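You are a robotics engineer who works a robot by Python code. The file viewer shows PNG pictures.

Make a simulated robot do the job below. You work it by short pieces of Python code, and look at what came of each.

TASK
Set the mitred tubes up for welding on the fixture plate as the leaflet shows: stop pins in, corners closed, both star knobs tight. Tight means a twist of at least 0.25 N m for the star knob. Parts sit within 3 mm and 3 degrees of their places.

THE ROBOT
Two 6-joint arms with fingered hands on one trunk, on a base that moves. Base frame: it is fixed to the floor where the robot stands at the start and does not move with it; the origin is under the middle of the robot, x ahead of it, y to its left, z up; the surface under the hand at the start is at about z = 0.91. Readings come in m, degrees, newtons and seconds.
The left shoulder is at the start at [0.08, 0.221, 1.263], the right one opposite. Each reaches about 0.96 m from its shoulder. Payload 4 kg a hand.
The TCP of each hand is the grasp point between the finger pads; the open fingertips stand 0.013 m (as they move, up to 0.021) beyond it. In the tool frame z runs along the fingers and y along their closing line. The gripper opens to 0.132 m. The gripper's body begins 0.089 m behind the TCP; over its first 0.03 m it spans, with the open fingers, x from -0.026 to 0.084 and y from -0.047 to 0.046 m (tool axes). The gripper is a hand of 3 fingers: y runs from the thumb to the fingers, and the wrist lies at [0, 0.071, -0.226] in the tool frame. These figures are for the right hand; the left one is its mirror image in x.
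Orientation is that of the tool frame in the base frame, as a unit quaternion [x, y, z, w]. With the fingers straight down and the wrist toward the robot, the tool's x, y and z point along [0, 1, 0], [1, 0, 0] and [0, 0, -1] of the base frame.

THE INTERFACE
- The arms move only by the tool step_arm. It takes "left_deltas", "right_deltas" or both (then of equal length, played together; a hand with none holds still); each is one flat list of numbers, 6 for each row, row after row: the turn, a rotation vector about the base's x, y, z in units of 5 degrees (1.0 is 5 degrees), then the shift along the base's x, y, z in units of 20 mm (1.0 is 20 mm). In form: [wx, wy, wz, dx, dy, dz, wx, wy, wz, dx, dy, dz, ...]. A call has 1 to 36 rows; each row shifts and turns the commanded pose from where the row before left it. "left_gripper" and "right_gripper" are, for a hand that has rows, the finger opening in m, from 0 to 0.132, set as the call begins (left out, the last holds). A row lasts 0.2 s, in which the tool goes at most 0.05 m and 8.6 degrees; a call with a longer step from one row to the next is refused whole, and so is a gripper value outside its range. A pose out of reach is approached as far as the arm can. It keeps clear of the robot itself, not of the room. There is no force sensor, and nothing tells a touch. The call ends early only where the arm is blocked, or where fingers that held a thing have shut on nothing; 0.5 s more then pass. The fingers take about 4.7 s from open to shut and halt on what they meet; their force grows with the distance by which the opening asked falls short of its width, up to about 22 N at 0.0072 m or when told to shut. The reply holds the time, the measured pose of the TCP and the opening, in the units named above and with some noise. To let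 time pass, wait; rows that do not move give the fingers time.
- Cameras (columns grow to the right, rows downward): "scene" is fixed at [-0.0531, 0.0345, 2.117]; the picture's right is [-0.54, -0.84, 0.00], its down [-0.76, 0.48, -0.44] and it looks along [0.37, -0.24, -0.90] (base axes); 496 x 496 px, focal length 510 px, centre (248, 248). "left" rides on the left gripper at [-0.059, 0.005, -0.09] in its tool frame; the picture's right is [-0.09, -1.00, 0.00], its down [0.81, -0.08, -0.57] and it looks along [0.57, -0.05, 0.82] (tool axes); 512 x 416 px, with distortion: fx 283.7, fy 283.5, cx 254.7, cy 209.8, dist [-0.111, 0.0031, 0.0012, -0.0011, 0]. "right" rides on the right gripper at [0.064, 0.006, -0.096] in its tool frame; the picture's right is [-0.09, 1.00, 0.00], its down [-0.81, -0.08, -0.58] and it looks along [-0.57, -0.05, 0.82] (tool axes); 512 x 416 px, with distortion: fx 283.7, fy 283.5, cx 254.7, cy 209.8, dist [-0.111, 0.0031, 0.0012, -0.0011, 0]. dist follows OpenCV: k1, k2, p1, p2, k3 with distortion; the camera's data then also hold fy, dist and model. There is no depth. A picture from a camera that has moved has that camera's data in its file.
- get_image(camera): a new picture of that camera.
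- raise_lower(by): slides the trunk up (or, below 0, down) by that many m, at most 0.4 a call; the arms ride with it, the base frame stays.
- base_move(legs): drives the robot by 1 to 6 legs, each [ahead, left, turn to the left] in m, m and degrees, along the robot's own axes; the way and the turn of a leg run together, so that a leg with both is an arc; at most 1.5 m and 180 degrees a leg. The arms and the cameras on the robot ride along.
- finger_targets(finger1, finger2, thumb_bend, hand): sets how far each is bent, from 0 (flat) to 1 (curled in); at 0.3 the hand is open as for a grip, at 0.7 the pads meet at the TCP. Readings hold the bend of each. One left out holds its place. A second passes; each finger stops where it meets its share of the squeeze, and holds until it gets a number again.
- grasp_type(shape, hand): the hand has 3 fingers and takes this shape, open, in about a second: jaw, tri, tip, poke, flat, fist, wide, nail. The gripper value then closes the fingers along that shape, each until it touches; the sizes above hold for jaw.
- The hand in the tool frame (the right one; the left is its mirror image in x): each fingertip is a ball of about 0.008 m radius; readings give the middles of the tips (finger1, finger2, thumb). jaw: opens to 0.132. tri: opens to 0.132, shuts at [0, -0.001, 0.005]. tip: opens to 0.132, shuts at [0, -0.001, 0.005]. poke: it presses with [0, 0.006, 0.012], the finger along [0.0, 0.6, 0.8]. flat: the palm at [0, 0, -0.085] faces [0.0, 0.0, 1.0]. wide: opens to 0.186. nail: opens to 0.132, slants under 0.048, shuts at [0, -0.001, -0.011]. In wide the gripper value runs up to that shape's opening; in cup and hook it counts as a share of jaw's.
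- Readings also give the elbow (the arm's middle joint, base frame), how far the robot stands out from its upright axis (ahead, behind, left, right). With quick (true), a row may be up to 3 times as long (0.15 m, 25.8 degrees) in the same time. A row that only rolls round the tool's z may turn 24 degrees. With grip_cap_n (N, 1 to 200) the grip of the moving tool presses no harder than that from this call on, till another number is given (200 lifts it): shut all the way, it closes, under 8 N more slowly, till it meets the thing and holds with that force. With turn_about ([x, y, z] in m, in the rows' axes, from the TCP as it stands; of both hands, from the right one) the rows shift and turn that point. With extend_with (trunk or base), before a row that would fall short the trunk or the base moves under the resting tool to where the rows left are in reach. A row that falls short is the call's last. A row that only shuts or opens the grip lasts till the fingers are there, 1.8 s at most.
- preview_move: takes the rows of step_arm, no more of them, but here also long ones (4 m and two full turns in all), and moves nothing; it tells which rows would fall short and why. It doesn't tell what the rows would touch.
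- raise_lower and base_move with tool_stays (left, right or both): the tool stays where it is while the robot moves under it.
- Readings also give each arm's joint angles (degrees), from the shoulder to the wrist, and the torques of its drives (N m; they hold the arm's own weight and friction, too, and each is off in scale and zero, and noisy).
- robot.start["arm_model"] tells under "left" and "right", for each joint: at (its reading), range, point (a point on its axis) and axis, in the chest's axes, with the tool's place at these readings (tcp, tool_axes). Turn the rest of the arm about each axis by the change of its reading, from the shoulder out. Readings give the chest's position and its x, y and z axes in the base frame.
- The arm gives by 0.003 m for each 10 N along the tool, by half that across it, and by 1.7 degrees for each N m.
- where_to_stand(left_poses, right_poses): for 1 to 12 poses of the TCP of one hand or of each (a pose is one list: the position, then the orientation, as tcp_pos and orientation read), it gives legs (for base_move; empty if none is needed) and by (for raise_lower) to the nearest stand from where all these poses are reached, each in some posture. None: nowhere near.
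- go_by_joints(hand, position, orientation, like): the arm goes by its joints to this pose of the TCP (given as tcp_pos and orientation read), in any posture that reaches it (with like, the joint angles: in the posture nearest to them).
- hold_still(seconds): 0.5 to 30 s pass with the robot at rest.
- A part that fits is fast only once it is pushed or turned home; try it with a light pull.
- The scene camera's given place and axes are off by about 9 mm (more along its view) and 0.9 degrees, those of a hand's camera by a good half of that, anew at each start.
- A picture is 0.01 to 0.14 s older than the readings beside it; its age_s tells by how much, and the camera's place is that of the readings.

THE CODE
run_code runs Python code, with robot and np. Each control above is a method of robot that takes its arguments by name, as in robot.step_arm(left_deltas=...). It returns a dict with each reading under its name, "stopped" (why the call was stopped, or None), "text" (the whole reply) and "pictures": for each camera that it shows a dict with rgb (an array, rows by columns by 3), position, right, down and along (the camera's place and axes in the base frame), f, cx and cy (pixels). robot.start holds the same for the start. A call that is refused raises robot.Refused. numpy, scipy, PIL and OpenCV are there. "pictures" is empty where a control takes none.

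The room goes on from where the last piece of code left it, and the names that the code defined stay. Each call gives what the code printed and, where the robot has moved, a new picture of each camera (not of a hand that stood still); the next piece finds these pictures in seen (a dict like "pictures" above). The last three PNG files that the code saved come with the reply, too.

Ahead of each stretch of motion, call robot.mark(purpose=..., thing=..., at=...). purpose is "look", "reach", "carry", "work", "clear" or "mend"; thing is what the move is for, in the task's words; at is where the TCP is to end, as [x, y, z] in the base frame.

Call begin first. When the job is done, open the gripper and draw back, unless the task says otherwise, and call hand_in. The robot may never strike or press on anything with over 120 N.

Request:
begin()

```text
The code runs in /workdir/runs/start0.
t: 0.0
left_tcp_pos: [0.6885, 0.4436, 0.7314]
left_orientation: [0.685, 0.685, 0.224, 0.105]
left_finger_gap: 0.1319
left_shape: jaw
left_bend: [0.3, 0.3, 0.3]
left_fingertips: [[-0.012, 0.0738, 0.0058], [0.0121, 0.0742, 0.0052], [-0.0004, -0.0754, 0.0031]]
left_joint angles: [17.8, 36.2, 0.0, 57.0, -12.6, -102.9, -16.2]
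left_joint torques: [-0.38, 25.63, -1.07, 7.38, -0.29, -0.19, 0.0]
left_elbow: [0.3226, 0.2987, 0.9816]
right_tcp_pos: [0.2395, -0.2416, 1.317]
right_orientation: [0.707, 0.707, -0.001, -0.001]
right_finger_gap: 0.1318
right_shape: jaw
right_bend: [0.3, 0.3, 0.3]
right_fingertips: [[0.012, 0.0745, 0.0053], [-0.0121, 0.073, 0.0049], [0.0004, -0.0753, 0.0042]]
right_joint angles: [5.3, 79.8, 0.0, 132.2, 3.6, 108.2, -2.9]
right_joint torques: [1.18, 14.63, 0.26, -3.88, 0.04, -0.77, -0.04]
right_elbow: [0.4522, -0.2522, 1.2337]
trunk travel left (down, up): [-0.516, 0.324]
robot x, y, heading: [0.0015, 0.0018, 0.0]
stands out: [0.769, 0.29, 0.465, 0.309]
chest position: [0.0039, 0.0009, 1.2626]
chest axes: [[1.0, 0.0, -0.0032], [0.0, 1.0, -0.0004], [0.0032, 0.0004, 1.0]]
at 0 s; pictures: scene, right, left
```

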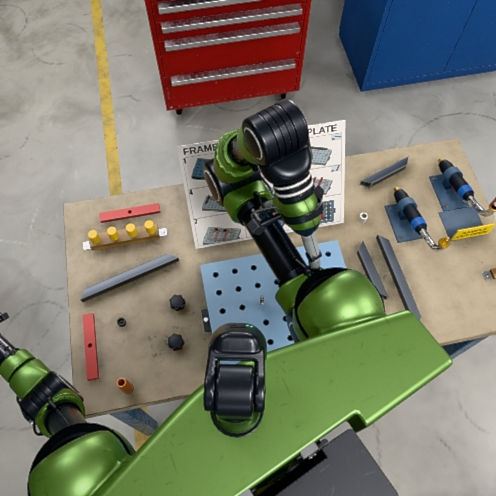

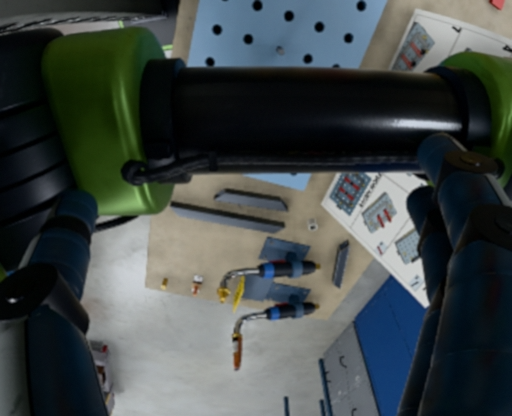

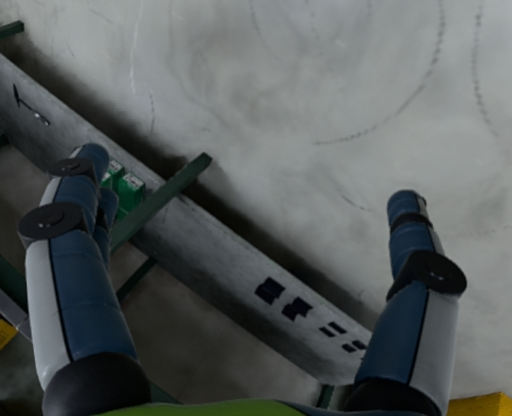

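```python
import json, cv2
from PIL import Image
s=robot.start
print(s.keys())
for k,v in s.items():
    if k not in('pictures','text'): print(k,v)
for c,p in s['pictures'].items():
    print(c,{k:v for k,v in p.items() if k!='rgb'})
def save(rgb,name,scale=2,box=None):
    im=Image.fromarray(np.asarray(rgb).astype(np.uint8))
    if box: im=im.crop(box)
    im=im.resize((int(im.width*scale),int(im.height*scale)),Image.LANCZOS)
    im.save(name)
save(s['pictures']['scene']['rgb'],'a.png',3)
save(s['pictures']['right']['rgb'],'b.png',3)
```

```text
dict_keys(['stopped', 'text', 't', 'left_tcp_pos', 'left_orientation', 'left_finger_gap', 'left_shape', 'left_bend', 'left_fingertips', 'left_joint angles', 'left_joint torques', 'left_elbow', 'right_tcp_pos', 'right_orientation', 'right_finger_gap', 'right_shape', 'right_bend', 'right_fingertips', 'right_joint angles', 'right_joint torques', 'right_elbow', 'trunk travel left (down, up)', 'robot x, y, heading', 'stands out', 'chest position', 'chest axes', 'pictures', 'arm_model'])
stopped None
t 0.0
left_tcp_pos [0.6885, 0.4436, 0.7314]
left_orientation [0.685, 0.685, 0.224, 0.105]
left_finger_gap 0.1319
left_shape jaw
left_bend [0.3, 0.3, 0.3]
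left_fingertips [[-0.012, 0.0738, 0.0058], [0.0121, 0.0742, 0.0052], [-0.0004, -0.0754, 0.0031]]
left_joint angles [17.8, 36.2, 0.0, 57.0, -12.6, -102.9, -16.2]
left_joint torques [-0.38, 25.63, -1.07, 7.38, -0.29, -0.19, 0.0]
left_elbow [0.3226, 0.2987, 0.9816]
right_tcp_pos [0.2395, -0.2416, 1.317]
right_orientation [0.707, 0.707, -0.001, -0.001]
right_finger_gap 0.1318
right_shape jaw
right_bend [0.3, 0.3, 0.3]
right_fingertips [[0.012, 0.0745, 0.0053], [-0.0121, 0.073, 0.0049], [0.0004, -0.0753, 0.0042]]
right_joint angles [5.3, 79.8, 0.0, 132.2, 3.6, 108.2, -2.9]
right_joint torques [1.18, 14.63, 0.26, -3.88, 0.04, -0.77, -0.04]
right_elbow [0.4522, -0.2522, 1.2337]
trunk travel left (down, up) [-0.516, 0.324]
robot x, y, heading [0.0015, 0.0018, 0.0]
stands out [0.769, 0.29, 0.465, 0.309]
chest position [0.0039, 0.0009, 1.2626]
chest axes [[1.0, 0.0, -0.0032], [0.0, 1.0, -0.0004], [0.0032, 0.0004, 1.0]]
arm_model {'left': {'at': [17.79, 36.22, 0.0, 57.04, -12.61, -102.93, -16.17], 'range': [[-107.0, 107.0], [-66.0, 124.0], [0.0, 0.0], [2.0, 147.0], [-164.0, 164.0], [-115.0, 115.0], [-172.0, 172.0]], 'point': [[0.0756, 0.2203, 0.1041], [0.0759, 0.2204, 0.0005], [0.1395, 0.2407, -0.0901], [0.317, 0.2975, -0.2788], [0.4232, 0.3316, -0.3101], [0.6442, 0.4025, -0.2962], [0.6286, 0.4131, -0.3636]], 'axis': [[-0.0032, -0.0004, 1.0], [0.3056, -0.9522, 0.0006], [0.0, 0.0, 0.0], [0.3056, -0.9522, 0.0006], [-0.9504, -0.3051, -0.0601], [0.3107, -0.9253, -0.2173], [0.2232, -0.1512, 0.963]], 'slides': [False, False, False, False, False, False, False], 'tcp': [0.684, 0.4425, -0.5258], 'tool_axes': [[-0.0411, 0.9856, 0.1643], [0.8895, -0.0388, 0.4553], [0.4551, 0.1648, -0.8751]]}, 'right': {'at': [5.27, 79.83, 0.0, 132.17, 3.55, 108.21, -2.94], 'range': [[-107.0, 107.0], [-66.0, 124.0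], [0.0, 0.0], [2.0, 147.0], [-164.0, 164.0], [-115.0, 115.0], [-172.0, 172.0]], 'point': [[0.0756, -0.2213, 0.1039], [0.0759, -0.2213, 0.0003], [0.1863, -0.2315, -0.0192], [0.4503, -0.2558, -0.0273], [0.4242, -0.2535, 0.0855], [0.3008, -0.2422, 0.2823], [0.2561, -0.2422, 0.2285]], 'axis': [[0.0032, 0.0004, -1.0], [-0.0919, -0.9958, -0.0007], [0.0, 0.0, 0.0], [-0.0919, -0.9958, -0.0007], [-0.5305, 0.0484, 0.8463], [-0.0395, -0.9987, 0.0323], [-0.6387, 0.0004, -0.7695]], 'slides': [False, False, False, False, False, False, False], 'tcp': [0.2313, -0.2421, 0.0563], 'tool_axes': [[0.0001, 1.0, 0.0004], [1.0, -0.0001, 0.0054], [0.0054, 0.0004, -1.0]]}}
scene {'position': array([-0.0531,  0.0345,  2.117 ]), 'right': array([-0.5393, -0.8421,  0.    ]), 'down': array([-0.7566,  0.4846, -0.4389]), 'along': array([ 0.3696, -0.2367, -0.8985]), 'f': 510.4, 'cx': 248.0, 'cy': 248.0, 'age_s': 0.099}
right {'position': array([ 0.2462, -0.1757,  1.4138]), 'right': array([ 0.9957, -0.0928, -0.0024]), 'down': array([-0.0745, -0.8147,  0.5751]), 'along': array([-0.0553, -0.5724, -0.8181]), 'f': 283.7, 'cx': 254.7, 'cy': 209.8, 'fy': 283.5, 'dist': array([-0.111 ,  0.0031,  0.0012, -0.0011,  0.    ]), 'model': 'radial', 'age_s': 0.033}
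left {'position': array([0.6548, 0.3696, 0.8053]), 'right': array([-0.885 , -0.0529, -0.4626]), 'down': array([-0.3585,  0.7116,  0.6044]), 'along': array([ 0.2973,  0.7006, -0.6487]), 'f': 283.7, 'cx': 254.7, 'cy': 209.8, 'fy': 283.5, 'dist': array([-0.111 ,  0.0031,  0.0012, -0.0011,  0.    ]), 'model': 'radial', 'age_s': 0.046}
at 0 s; pictures: a.png, b.png
```

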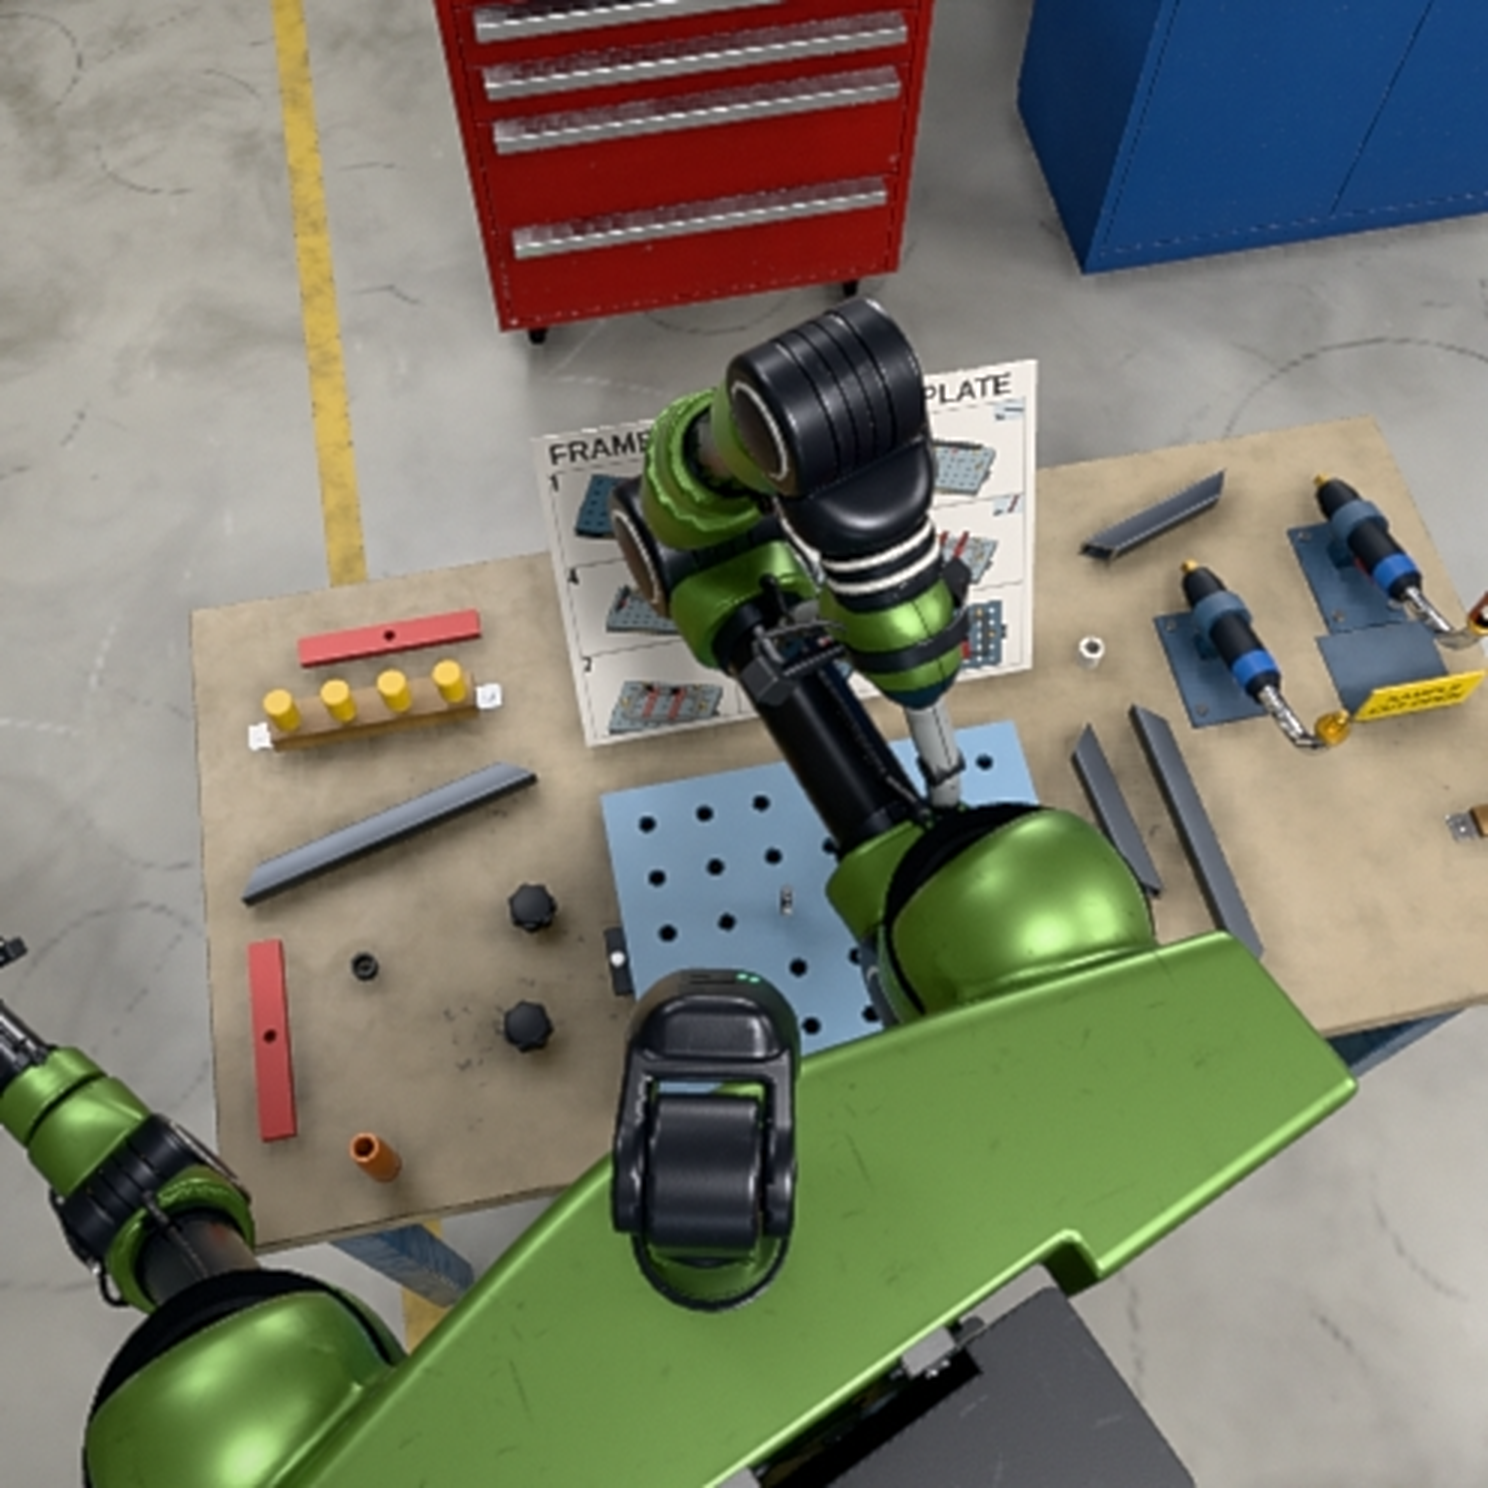

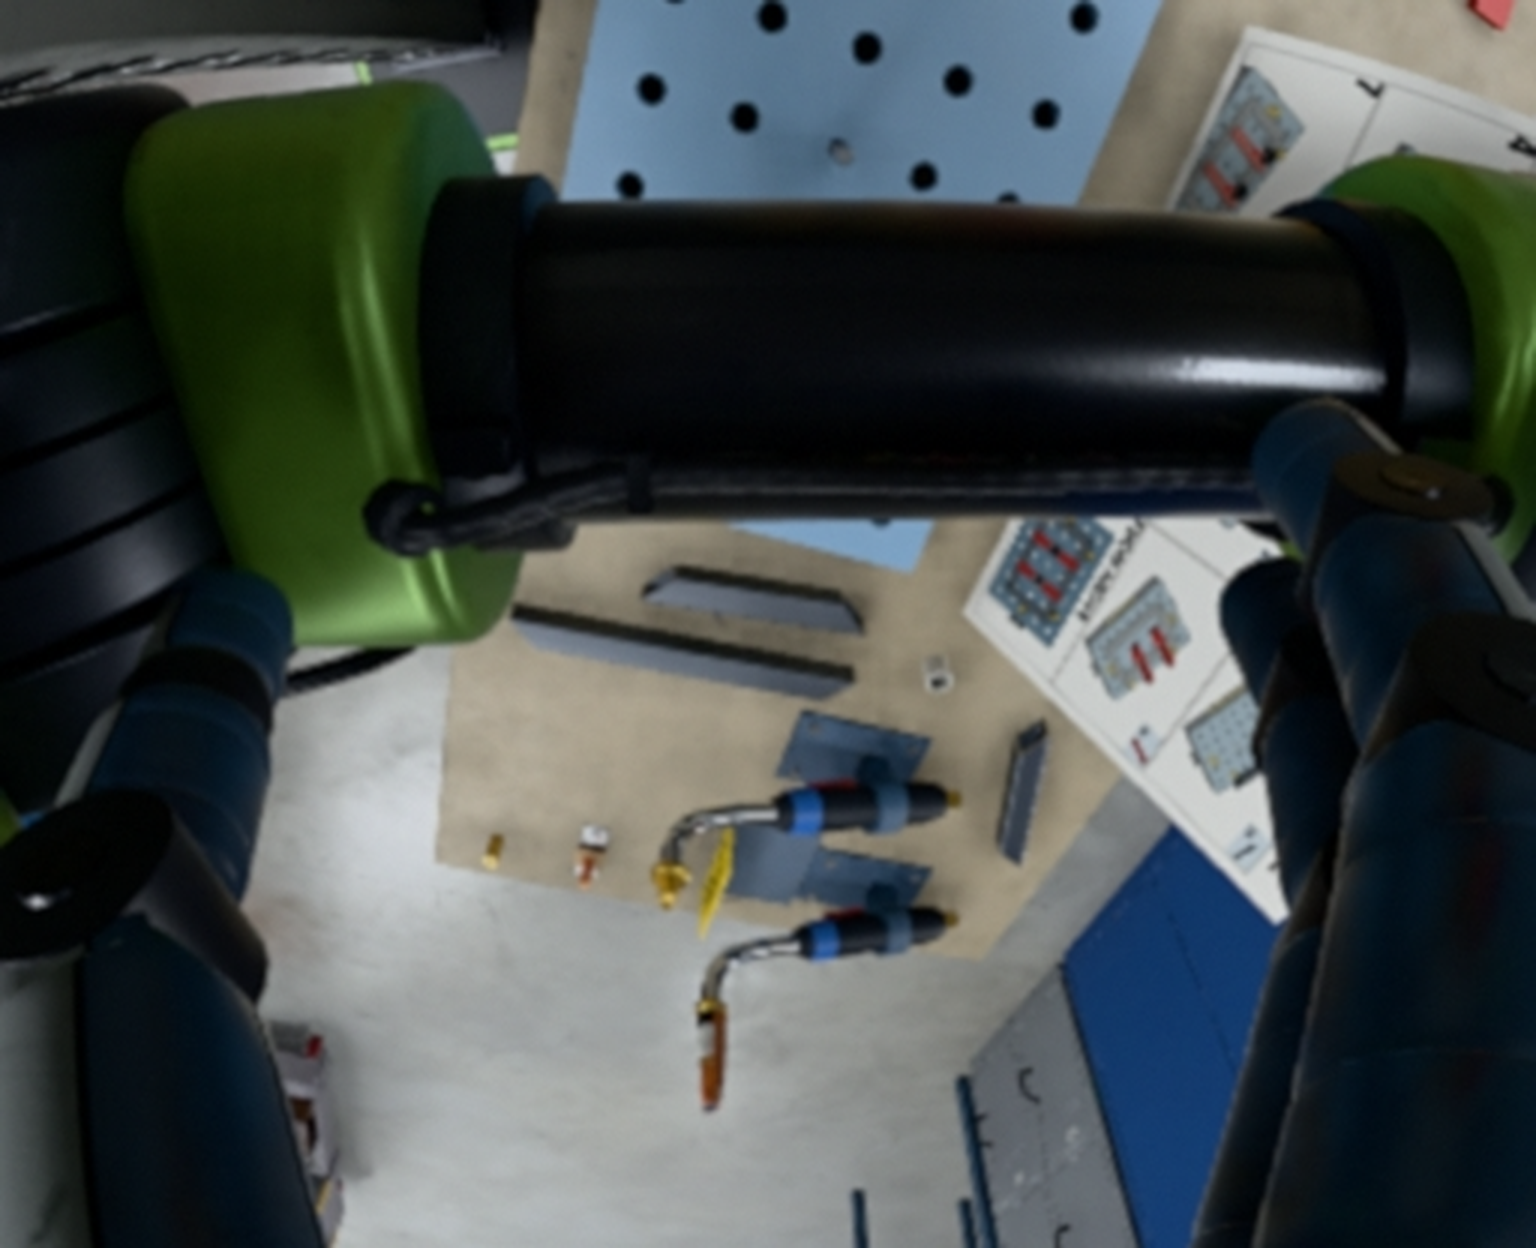

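```python
from scipy.spatial.transform import Rotation as Rot
np.set_printoptions(precision=4,suppress=True,linewidth=150)
def camR(p):
    R=np.array([p['right'],p['down'],p['along']],float).T
    U,_,Vt=np.linalg.svd(R); return U@Vt
def camK(p):
    return np.array([[p['f'],0,p['cx']],[0,p.get('fy',p['f']),p['cy']],[0,0,1.]])
def camD(p): return np.array(p.get('dist',np.zeros(5)),float)
def ray(p,uv):
    uv=np.atleast_2d(np.array(uv,float))
    n=cv2.undistortPointsIter(uv.reshape(-1,1,2),camK(p),camD(p),None,None,(cv2.TERM_CRITERIA_COUNT|cv2.TERM_CRITERIA_EPS,50,1e-9)).reshape(-1,2)
    d=np.c_[n,np.ones(len(n))]@camR(p).T
    return d/np.linalg.norm(d,axis=1,keepdims=True)
def bp(p,uv,z):
    d=ray(p,uv); o=np.array(p['position'])
    return np.squeeze(o+d*((z-o[2])/d[:,2])[:,None])
def proj(p,X):
    X=np.atleast_2d(np.array(X,float)); c=(X-p['position'])@camR(p)
    x=c[:,0]/c[:,2]; y=c[:,1]/c[:,2]; k1,k2,p1,p2,k3=camD(p); r2=x*x+y*y
    f=1+k1*r2+k2*r2**2+k3*r2**3
    xd=x*f+2*p1*x*y+p2*(r2+2*x*x); yd=y*f+p1*(r2+2*y*y)+2*p2*x*y
    K=camK(p); uv=np.c_[K[0,0]*xd+K[0,2],K[1,1]*yd+K[1,2]]
    uv[(c[:,2]<=0)|(r2>3.0)]=-1e4
    return np.squeeze(uv)
S0=s['pictures']['scene']; R0=s['pictures']['right']
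pts={'benchFL':(191,612),'benchFR':(1374,417),'benchNL':(255,1253),'benchN2':(1480,1000),'plateFL':(602,794),'plateFR':(1014,722),'leafBL':(588,746),'leafBR':(1032,668),
'bar1':(389,636),'bar2':(270,1036),'knob1':(532,905),'knob2':(528,1025),'tubeL1a':(246,900),'tubeL1b':(537,777),'pin1':(278,703),'pin4':(447,674),'nut':(364,966),'noz':(385,1170),
'tS1a':(1082,552),'tS1b':(1224,472),'tS2a':(1088,727),'tS2b':(1160,890),'tL2a':(1133,708),'white':(1091,652),'stud1':(786,912)}
for k,v in pts.items(): print(k,bp(S0,(np.array(v)+.5)/3-.5,0.91))
print()
for k,v in {'tS1a':(1043,722),'tS1b':(1018,862),'white':(936,672),'stud2':(838,148),'plateFR':(910,572),'benchNR':(437,862),'benchFR':(982,960),'leafBR':(963,608),'tL2a':(853,680),'tL2b':(513,615),'tS2a':(864,633),'tS2b':(643,598)}.items(): print(k,bp(R0,(np.array(v)+.5)/3-.5,0.91))
```

```text
benchFL [0.8313 0.0708 0.91  ]
benchFR [ 0.4122 -0.9954  0.91  ]
benchNL [0.2835 0.2582 0.91  ]
benchN2 [-0.0721 -0.6614  0.91  ]
plateFL [ 0.4704 -0.1541  0.91  ]
plateFR [ 0.3342 -0.4959  0.91  ]
leafBL [ 0.5168 -0.167   0.91  ]
leafBR [ 0.3691 -0.5424  0.91  ]
bar1 [ 0.7108 -0.0705  0.91  ]
bar2 [0.4301 0.1778 0.91  ]
knob1 [ 0.4141 -0.0536  0.91  ]
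knob2 [ 0.3263 -0.001   0.91  ]
tubeL1a [0.5469 0.1456 0.91  ]
tubeL1b [ 0.5148 -0.1147  0.91  ]
pin1 [0.7024 0.0438 0.91  ]
pin4 [ 0.6474 -0.0965  0.91  ]
nut [0.4421 0.0882 0.91  ]
noz [0.2857 0.1478 0.91  ]
tS1a [ 0.4426 -0.6571  0.91  ]
tS1b [ 0.441  -0.8286  0.91  ]
tS2a [ 0.2951 -0.5479  0.91  ]
tS2b [ 0.1418 -0.5035  0.91  ]
tL2a [ 0.2884 -0.5933  0.91  ]
white [ 0.3535 -0.5974  0.91  ]
stud1 [ 0.2946 -0.2287  0.91  ]

tS1a [ 0.4237 -0.6368  0.91  ]
tS1b [ 0.4186 -0.8071  0.91  ]
white [ 0.3367 -0.578   0.91  ]
stud2 [ 0.2802 -0.2185  0.91  ]
plateFR [ 0.3167 -0.488   0.91  ]
benchNR [-0.1137 -0.7609  0.91  ]
benchFR [ 0.3959 -0.9608  0.91  ]
leafBR [ 0.3548 -0.5215  0.91  ]
tL2a [ 0.274  -0.5799  0.91  ]
tL2b [ 0.0323 -0.498   0.91  ]
tS2a [ 0.2835 -0.537   0.91  ]
tS2b [ 0.1288 -0.4925  0.91  ]
at 0 s; pictures: none, as the robot has not moved
```

```python
from scipy.optimize import least_squares
AM=s['arm_model']
def fk(side,q):
    m=AM[side]; R=np.eye(3); t=np.zeros(3); P=[]
    for i in range(7):
        a=np.array(m['axis'][i]); p=np.array(m['point'][i])
        P.append(R@p+t)
        if i==2: continue
        Ri=cv2.Rodrigues(a/np.linalg.norm(a)*np.radians(q[i]-m['at'][i]))[0]
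        t=t+R@(p-Ri@p); R=R@Ri
    return R@np.array(m['tcp'])+t, R@np.array(m['tool_axes']).T, np.array(P)
IDX=[0,1,3,4,5,6]
def ik(side,pos,R,q0):
    def f(x):
        q=np.zeros(7); q[IDX]=x
        p,Rr,_=fk(side,q)
        return np.r_[(p-pos)*3,cv2.Rodrigues(Rr@R.T)[0].ravel()]
    r=least_squares(f,np.array(q0,float)[IDX],method='lm',max_nfev=300)
    q=np.zeros(7); q[IDX]=r.x
    return q,np.linalg.norm(r.fun)
def Rdown(yaw):
    # tool z down, tool y at heading yaw (deg)
    c,sn=np.cos(np.radians(yaw)),np.sin(np.radians(yaw))
    return np.array([[-sn,c,0],[c,sn,0],[0,0,-1.]]).T
for sd in('left','right'):
    p,R,P=fk(sd,AM[sd]['at']); print(sd,np.linalg.norm(P[3]-P[1]),np.linalg.norm(P[5]-P[3]),R.T@(P[5]-p),R.T@np.array(AM[sd]['axis'][6]))
def tri(obs):
    A=np.zeros((3,3));b=np.zeros(3)
    for p,uv in obs:
        d=ray(p,uv)[0];M=np.eye(3)-np.outer(d,d);A+=M;b+=M@p['position']
    X=np.linalg.solve(A,b); return X
f3=lambda v:(np.array(v)+.5)/3-.5
print(tri([(S0,f3((1036,360))),(R0,f3((1280,925)))]), tri([(S0,f3((1032,668))),(R0,f3((963,608)))]))
# feasible yaw map, in chest frame
def scan(side,pos,q0):
    out=[]
    for yaw in range(0,360,30):
        best=None
        for w in ([0,-50,0],[0,50,0],[90,70,0],[-90,70,0],[0,-50,170],[0,50,170]):
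            qq=np.array(q0,float); qq[4:]=w
            q,e=ik(side,pos,Rdown(yaw),qq)
            q[4:]=(q[4:]+180)%360-180
            if e<1e-3 and abs(q[4])<=100: best=q;break
        if best is None: print(yaw,None); continue
        print(yaw,best.round(0),'elbow',fk(side,best)[2][3].round(2))
scan('left',np.array([0.45,0,0.95-1.52]),AM['left']['at'])
```

```text
left 0.3769378065410791 0.34407499182590995 [-0.0001  0.0707 -0.2256] [ 0.      0.6429 -0.7661]
right 0.37699783819008825 0.34407465759628386 [-0.      0.0707 -0.2256] [ 0.     -0.6429  0.7661]
[ 0.5174 -0.619   1.125 ] [ 0.369  -0.5478  0.8838]
0 [ -26.   18.    0.   78.   22. -131.   36.] elbow [ 0.21  0.15 -0.34]
30 [ -23.   14.    0.   84.   36. -119.   65.] elbow [ 0.19  0.17 -0.35]
60 [ -21.    9.    0.   91.   41. -103.   90.] elbow [ 0.17  0.19 -0.36]
90 [-22.   3.   0.  98.  37. -85. 114.] elbow [ 0.13  0.2  -0.37]
120 [-25.  -1.   0. 102.  23. -69. 143.] elbow [ 0.1   0.21 -0.38]
150 [ -31.   -3.    0.  104.   -0.  -62. -179.] elbow [ 0.09  0.21 -0.38]
180 [ -36.   -1.    0.  102.  -24.  -69. -142.] elbow [ 0.1   0.2  -0.38]
210 [ -39.    3.    0.   97.  -37.  -86. -113.] elbow [ 0.12  0.18 -0.37]
240 [ -40.    9.    0.   90.  -41. -104.  -89.] elbow [ 0.15  0.16 -0.36]
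270 [ -38.   14.    0.   83.  -36. -120.  -64.] elbow [ 0.18  0.14 -0.35]
300 [ -35.   18.    0.   78.  -21. -131.  -35.] elbow [ 0.2   0.13 -0.34]
330 [ -31.   19.    0.   76.    1. -136.    1.] elbow [ 0.21  0.14 -0.34]
at 0 s; pictures: none, as the robot has not moved
```

```python
def grab(cam,n=4):
    ps=[robot.get_image(camera=cam) for _ in range(n)]
    pp=[r['pictures'][cam] for r in ps]
    p=dict(pp[-1]); p['rgb']=np.mean([np.asarray(x['rgb'],float) for x in pp],0)
    for k in('position','right','down','along'): p[k]=np.mean([x[k] for x in pp],0)
    p['cam']=cam; p['raw']=[{k:v for k,v in r.items() if k!='pictures'} for r in ps]
    p['sd']=np.std([x['position'] for x in pp],0)
    return p
SA=grab('scene',8)
print(SA['raw'][-1])
RA=grab('right',4); print(RA['sd'],RA['raw'][-1]['text'])
save(SA['rgb'],'a.png',6,(50,180,230,420))
robot.mark(purpose='reach',thing='stop pins',at=[0.62,0.05,1.1])
r=robot.raise_lower(by=0.30)
print(r['text'])
```

```text
{'stopped': None, 'text': 'taken', 'taken': ''}
[0. 0. 0.] taken
t: 4.3
left_tcp_pos: [0.6897, 0.4442, 1.0312]
left_orientation: [0.685, 0.685, 0.224, 0.105]
left_finger_gap: 0.1319
left_shape: jaw
left_bend: [0.3, 0.3, 0.3]
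left_fingertips: [[-0.012, 0.0738, 0.0058], [0.0121, 0.0742, 0.0052], [-0.0004, -0.0754, 0.0031]]
left_joint angles: [17.8, 36.2, 0.0, 57.0, -12.6, -103.0, -16.2]
left_joint torques: [0.07, 25.33, -1.02, 7.8, -0.24, -0.25, 0.04]
left_elbow: [0.3169, 0.3013, 1.282]
right_tcp_pos: [0.2404, -0.2417, 1.6185]
right_orientation: [0.707, 0.707, -0.001, -0.001]
right_finger_gap: 0.1318
right_shape: jaw
right_bend: [0.3, 0.3, 0.3]
right_fingertips: [[0.012, 0.0745, 0.0053], [-0.0121, 0.073, 0.0049], [0.0004, -0.0753, 0.0042]]
right_joint angles: [5.2, 79.8, 0.0, 132.2, 3.5, 108.2, -2.9]
right_joint torques: [0.97, 15.07, 0.28, -4.01, -0.01, -0.82, -0.02]
right_elbow: [0.4536, -0.257, 1.534]
trunk travel left (down, up): [-0.816, 0.024]
robot x, y, heading: [0.0015, 0.0018, 0.0]
stands out: [0.77, 0.29, 0.466, 0.308]
chest position: [0.0053, 0.0004, 1.5629]
chest axes: [[1.0, 0.0, -0.0033], [0.0, 1.0, -0.0004], [0.0033, 0.0004, 1.0]]
at 4 s; pictures: scene, right, left, a.png
```

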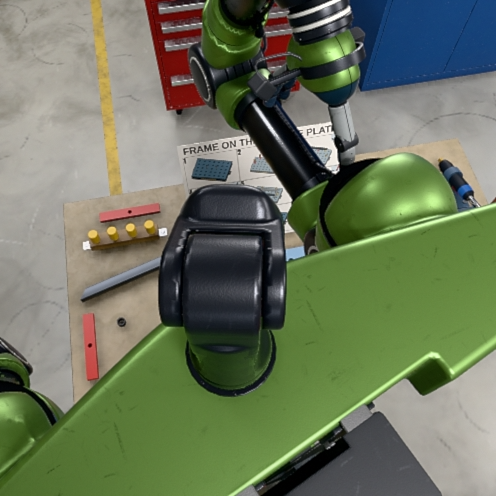

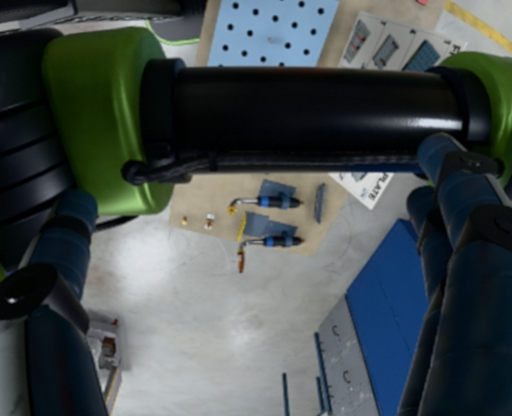

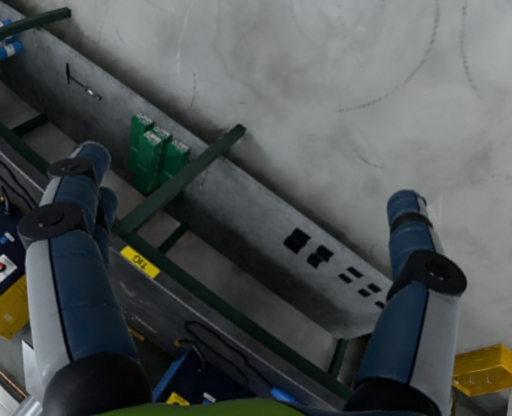

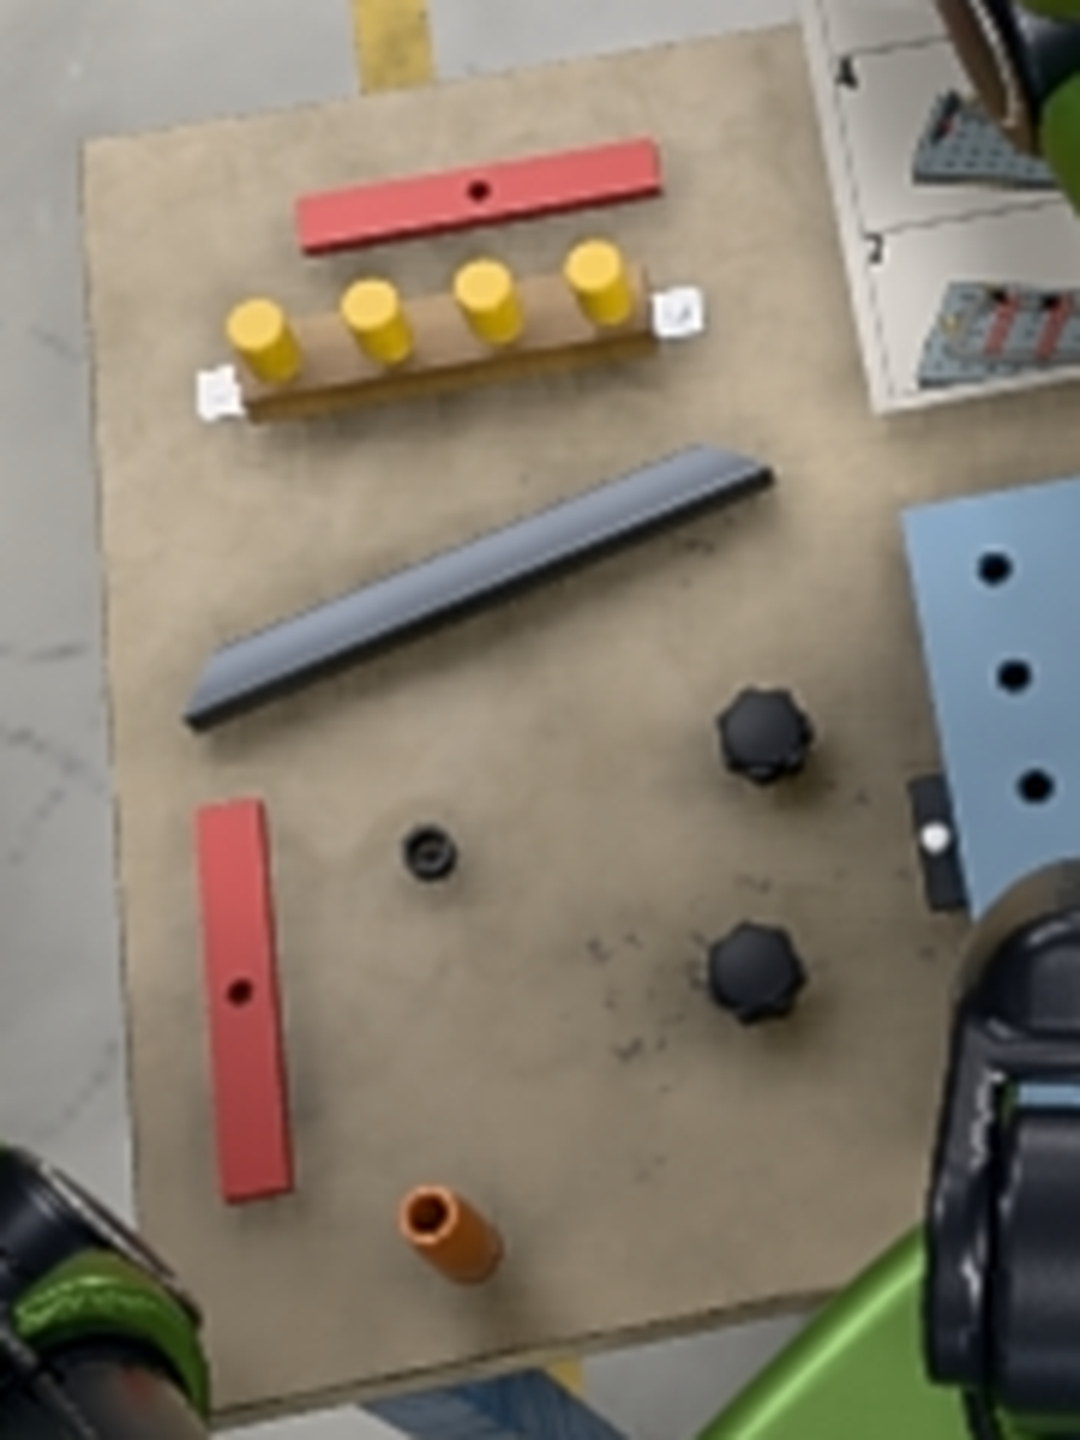

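```python
ST=dict(r); RB=grab('right',4); SB=grab('scene',4)
def upd(r):
    global ST
    ST={**ST,**{k:v for k,v in r.items() if k!='pictures'}}
    if r.get('stopped'): print('STOPPED:',r['stopped'])
    return r
def pose(side):
    return np.array(ST[side+'_tcp_pos']),Rot.from_quat(ST[side+'_orientation']).as_matrix()
def chest():
    A=np.array(ST['chest axes']).T; U,_,Vt=np.linalg.svd(A); return np.array(ST['chest position']),U@Vt
def ikw(side,p,R,q0=None,ch=None):
    c,A=ch or chest()
    return ik(side,A.T@(p-c),A.T@R,ST[side+'_joint angles'] if q0 is None else q0)
def fkw(side,q,ch=None):
    c,A=ch or chest(); p,R,P=fk(side,q); return c+A@p,A@R,c+P@A.T
def rows_from(poses):
    out=[]
    for (p0,Ra),(p1,Rb) in zip(poses[:-1],poses[1:]):
        out+=list(np.degrees(Rot.from_matrix(Rb@Ra.T).as_rotvec())/5)+list((p1-p0)/0.02)
    return [float(x) for x in out]
def ease(n,a=0.25):
    t=np.linspace(0,1,n+1)
    if n<4: return t
    tm=(t[1:]+t[:-1])/2; v=np.minimum(1,np.minimum(tm,1-tm)/a+0.15)
    return np.r_[0,np.cumsum(v)/v.sum()]
def check(side,poses,ch=None,q0=None,show=True):
    q=np.array(ST[side+'_joint angles'] if q0 is None else q0,float); Q=[];E=[];EL=[]
    for p,R in poses:
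        q,e=ikw(side,p,R,q,ch); Q.append(q);E.append(e);EL.append(fkw(side,q,ch)[2][3])
    Q=np.array(Q); rg=np.array(AM[side]['range'])
    mg=np.minimum(Q-rg[:,0],rg[:,1]-Q)[:,IDX].min(0)
    if show: print(side,'n',len(poses)-1,'err %.4f'%max(E),'margins',mg.round(0),'qend',Q[-1].round(0),'elbow zmin %.2f'%np.min(np.array(EL)[:,2]))
    return max(E)<2e-3 and mg.min()>1
def jpath(side,p1,R1,q1,vias=(),step=0.035,rstep=7):
    q0=np.array(ST[side+'_joint angles'],float); p0,Ra=pose(side)
    from scipy.interpolate import PchipInterpolator
    K=np.array([q0,*vias,q1],float); d=np.r_[0,np.cumsum(np.linalg.norm(np.diff(K,axis=0),axis=1))]
    I=PchipInterpolator(d/d[-1],K)
    T=np.linspace(0,1,201); F=[fkw(side,I(t))[:2] for t in T]
    dp0=p0-F[0][0];dp1=p1-F[-1][0]; r0=Rot.from_matrix(Ra@F[0][1].T).as_rotvec(); r1=Rot.from_matrix(R1@F[-1][1].T).as_rotvec()
    F=[(p+dp0*(1-t)+dp1*t,Rot.from_rotvec(r0*(1-t)+r1*t).as_matrix()@R) for t,(p,R) in zip(T,F)]
    return resample(F,step,rstep)
def resample(F,step,rstep):
    from scipy.spatial.transform import Slerp
    P=np.array([f[0] for f in F]); RR=Rot.from_matrix(np.array([f[1] for f in F]))
    c=np.maximum(np.linalg.norm(np.diff(P,axis=0),axis=1)/step,np.degrees((RR[1:]*RR[:-1].inv()).magnitude())/rstep)+1e-9
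    c=np.r_[0,np.cumsum(c)]; n=max(1,int(np.ceil(c[-1]-1e-4)))
    while np.diff(ease(n)).max()*c[-1]>1.1: n+=1
    e=np.clip(ease(n)*c[-1],0,c[-1]); sl=Slerp(c,RR)
    return [(np.array([np.interp(x,c,P[:,k]) for k in range(3)]),sl(x).as_matrix()) for x in e]
pt=np.array([0.59,0.33,1.12]); Rt=Rdown(220)
q1,e=ikw('left',pt,Rt,[10,20,0,60,-30,-70,-130]); print(q1,e)
PL=jpath('left',pt,Rt,q1,rstep=7.5)
check('left',PL); print(np.array([p for p,_ in PL])[::3])
print(robot.preview_move(left_deltas=rows_from(PL))['text'])
```

```text
[   7.9941   16.2329    0.      102.6708  -20.0395  -83.8494 -152.1801] 6.231111271582837e-16
left n 22 err 0.0000 margins [ 89.  82.  44. 144.  13.  20.] qend [   8.   16.    0.  103.  -20.  -84. -152.] elbow zmin 1.21
[[0.6897 0.4442 1.0312]
 [0.6966 0.4256 1.0368]
 [0.7002 0.3861 1.05  ]
 [0.6885 0.3493 1.0642]
 [0.6649 0.3244 1.077 ]
 [0.6356 0.3145 1.0896]
 [0.6071 0.3195 1.1052]
 [0.5919 0.3285 1.118 ]]
every row is in reach
left fingertips at the last pose, as now bent (base frame): [[0.524, 0.29, 1.117], [0.539, 0.272, 1.117], [0.646, 0.377, 1.118]]
at 4 s; pictures: scene
```

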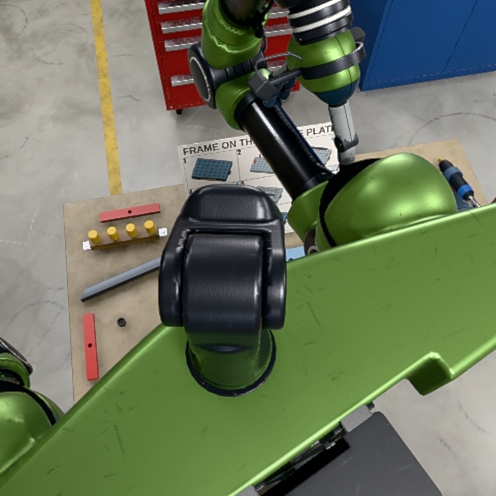

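```python
robot.mark(purpose='reach',thing='stop pins',at=[0.53,-0.02,1.12])
r=upd(robot.step_arm(left_deltas=rows_from(PL)))
print(r['text'])
r=upd(robot.base_move(legs=[[-0.135,-0.125,-21.3]]))
print(r['text'])
```

```text
t: 9.8
left_tcp_pos: [0.5885, 0.3296, 1.122]
left_orientation: [0.907, -0.422, 0.001, -0.002]
left_finger_gap: 0.1319
left_shape: jaw
left_bend: [0.3, 0.3, 0.3]
left_fingertips: [[-0.012, 0.0738, 0.0058], [0.0121, 0.0742, 0.0052], [-0.0004, -0.0754, 0.0031]]
left_joint angles: [8.0, 15.8, 0.0, 103.9, -20.1, -84.3, -152.3]
left_joint torques: [-0.55, 18.79, -1.22, 8.23, -0.37, 0.04, -0.05]
left_elbow: [0.2185, 0.2405, 1.2103]
right_tcp_pos: [0.2412, -0.2407, 1.617]
right_orientation: [0.707, 0.707, -0.001, -0.001]
right_finger_gap: 0.1318
right_shape: jaw
right_bend: [0.3, 0.3, 0.3]
right_fingertips: [[0.012, 0.0745, 0.0053], [-0.0121, 0.073, 0.0049], [0.0004, -0.0753, 0.0042]]
right_joint angles: [5.2, 79.8, 0.0, 132.0, 3.5, 108.3, -2.9]
right_joint torques: [1.16, 14.57, 0.33, -3.8, 0.03, -0.73, -0.03]
right_elbow: [0.4536, -0.257, 1.534]
left joints allow a turn about the tool's z of: [20.0, -60.0]
trunk travel left (down, up): [-0.816, 0.024]
robot x, y, heading: [0.0015, 0.0018, 0.0]
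stands out: [0.661, 0.29, 0.4, 0.309]
chest position: [0.0047, -0.0, 1.5633]
chest axes: [[1.0, 0.0, -0.0028], [0.0, 1.0, 0.0], [0.0028, 0.0, 1.0]]
t: 12.3
left_tcp_pos: [0.514, -0.0066, 1.1224]
left_orientation: [0.81, -0.587, 0.0, -0.001]
left_finger_gap: 0.1319
left_shape: jaw
left_bend: [0.3, 0.3, 0.3]
left_fingertips: [[-0.012, 0.0738, 0.0058], [0.0121, 0.0742, 0.0052], [-0.0004, -0.0754, 0.0031]]
left_joint angles: [8.0, 15.9, 0.0, 104.0, -20.1, -84.5, -152.4]
left_joint torques: [0.24, 17.31, -1.06, 7.52, -0.35, 0.1, -0.11]
left_elbow: [0.1355, 0.0485, 1.212]
right_tcp_pos: [-0.0219, -0.4058, 1.6173]
right_orientation: [0.829, 0.56, -0.002, -0.001]
right_finger_gap: 0.1319
right_shape: jaw
right_bend: [0.3, 0.3, 0.3]
right_fingertips: [[0.012, 0.0745, 0.0053], [-0.0121, 0.073, 0.0049], [0.0004, -0.0753, 0.0042]]
right_joint angles: [5.2, 79.8, 0.0, 132.1, 3.5, 108.2, -2.9]
right_joint torques: [1.54, 14.96, 0.37, -3.48, 0.09, -0.83, -0.06]
right_elbow: [0.1694, -0.4998, 1.5329]
trunk travel left (down, up): [-0.815, 0.025]
robot x, y, heading: [-0.1535, -0.0943, -21.9]
stands out: [0.662, 0.29, 0.4, 0.307]
chest position: [-0.15, -0.0951, 1.563]
chest axes: [[0.9279, -0.3727, -0.0039], [0.3727, 0.9279, -0.0007], [0.0039, -0.0008, 1.0]]
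at 12 s; pictures: scene, right, left
```

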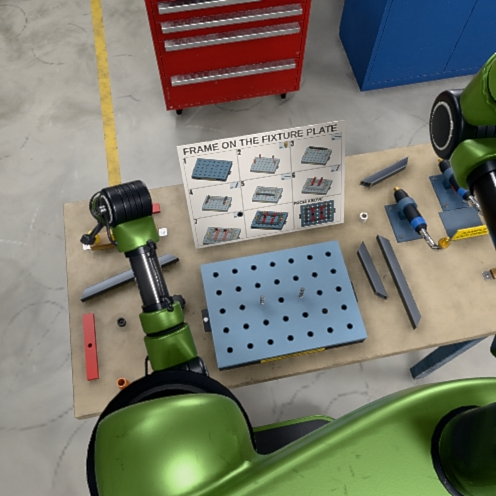

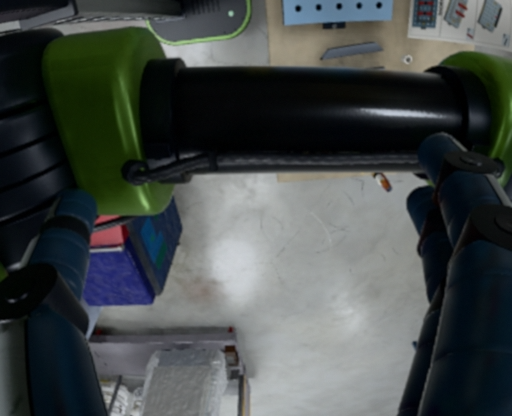

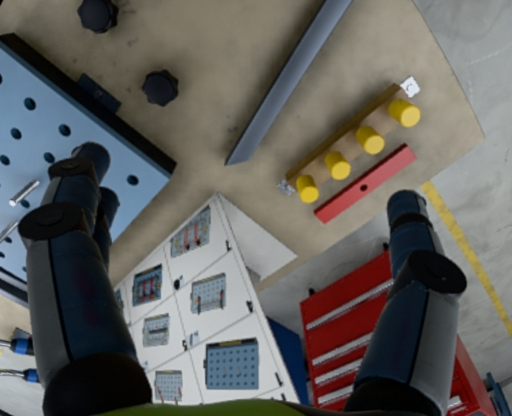

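```python
SC=grab('scene',12); L1=grab('left',8); RC=grab('right',4)
L1['tcp']=pose('left')
def sharp(rgb,a=0.8,s_=0.9):
    rgb=np.asarray(rgb,float); return np.clip(rgb+a*(rgb-cv2.GaussianBlur(rgb,(0,0),s_)),0,255)
def rect(rgb,quad,W,H):
    M=cv2.getPerspectiveTransform(np.float32(quad),np.float32([[0,0],[W,0],[W,H],[0,H]]))
    return np.clip(cv2.warpPerspective(np.float32(rgb),M,(W,H),flags=cv2.INTER_LANCZOS4),0,255)
save(rect(sharp(SC['rgb'],0.4),f3([(531,438),(1036,360),(1032,668),(588,746)]),1500,1060),'a.png',1)
save(SC['rgb'],'b.png',6,(190,220,440,380))
save(sharp(L1['rgb'])[::-1,::-1],'c.png',3)
```

```text
at 12 s; pictures: a.png, b.png, c.png
```

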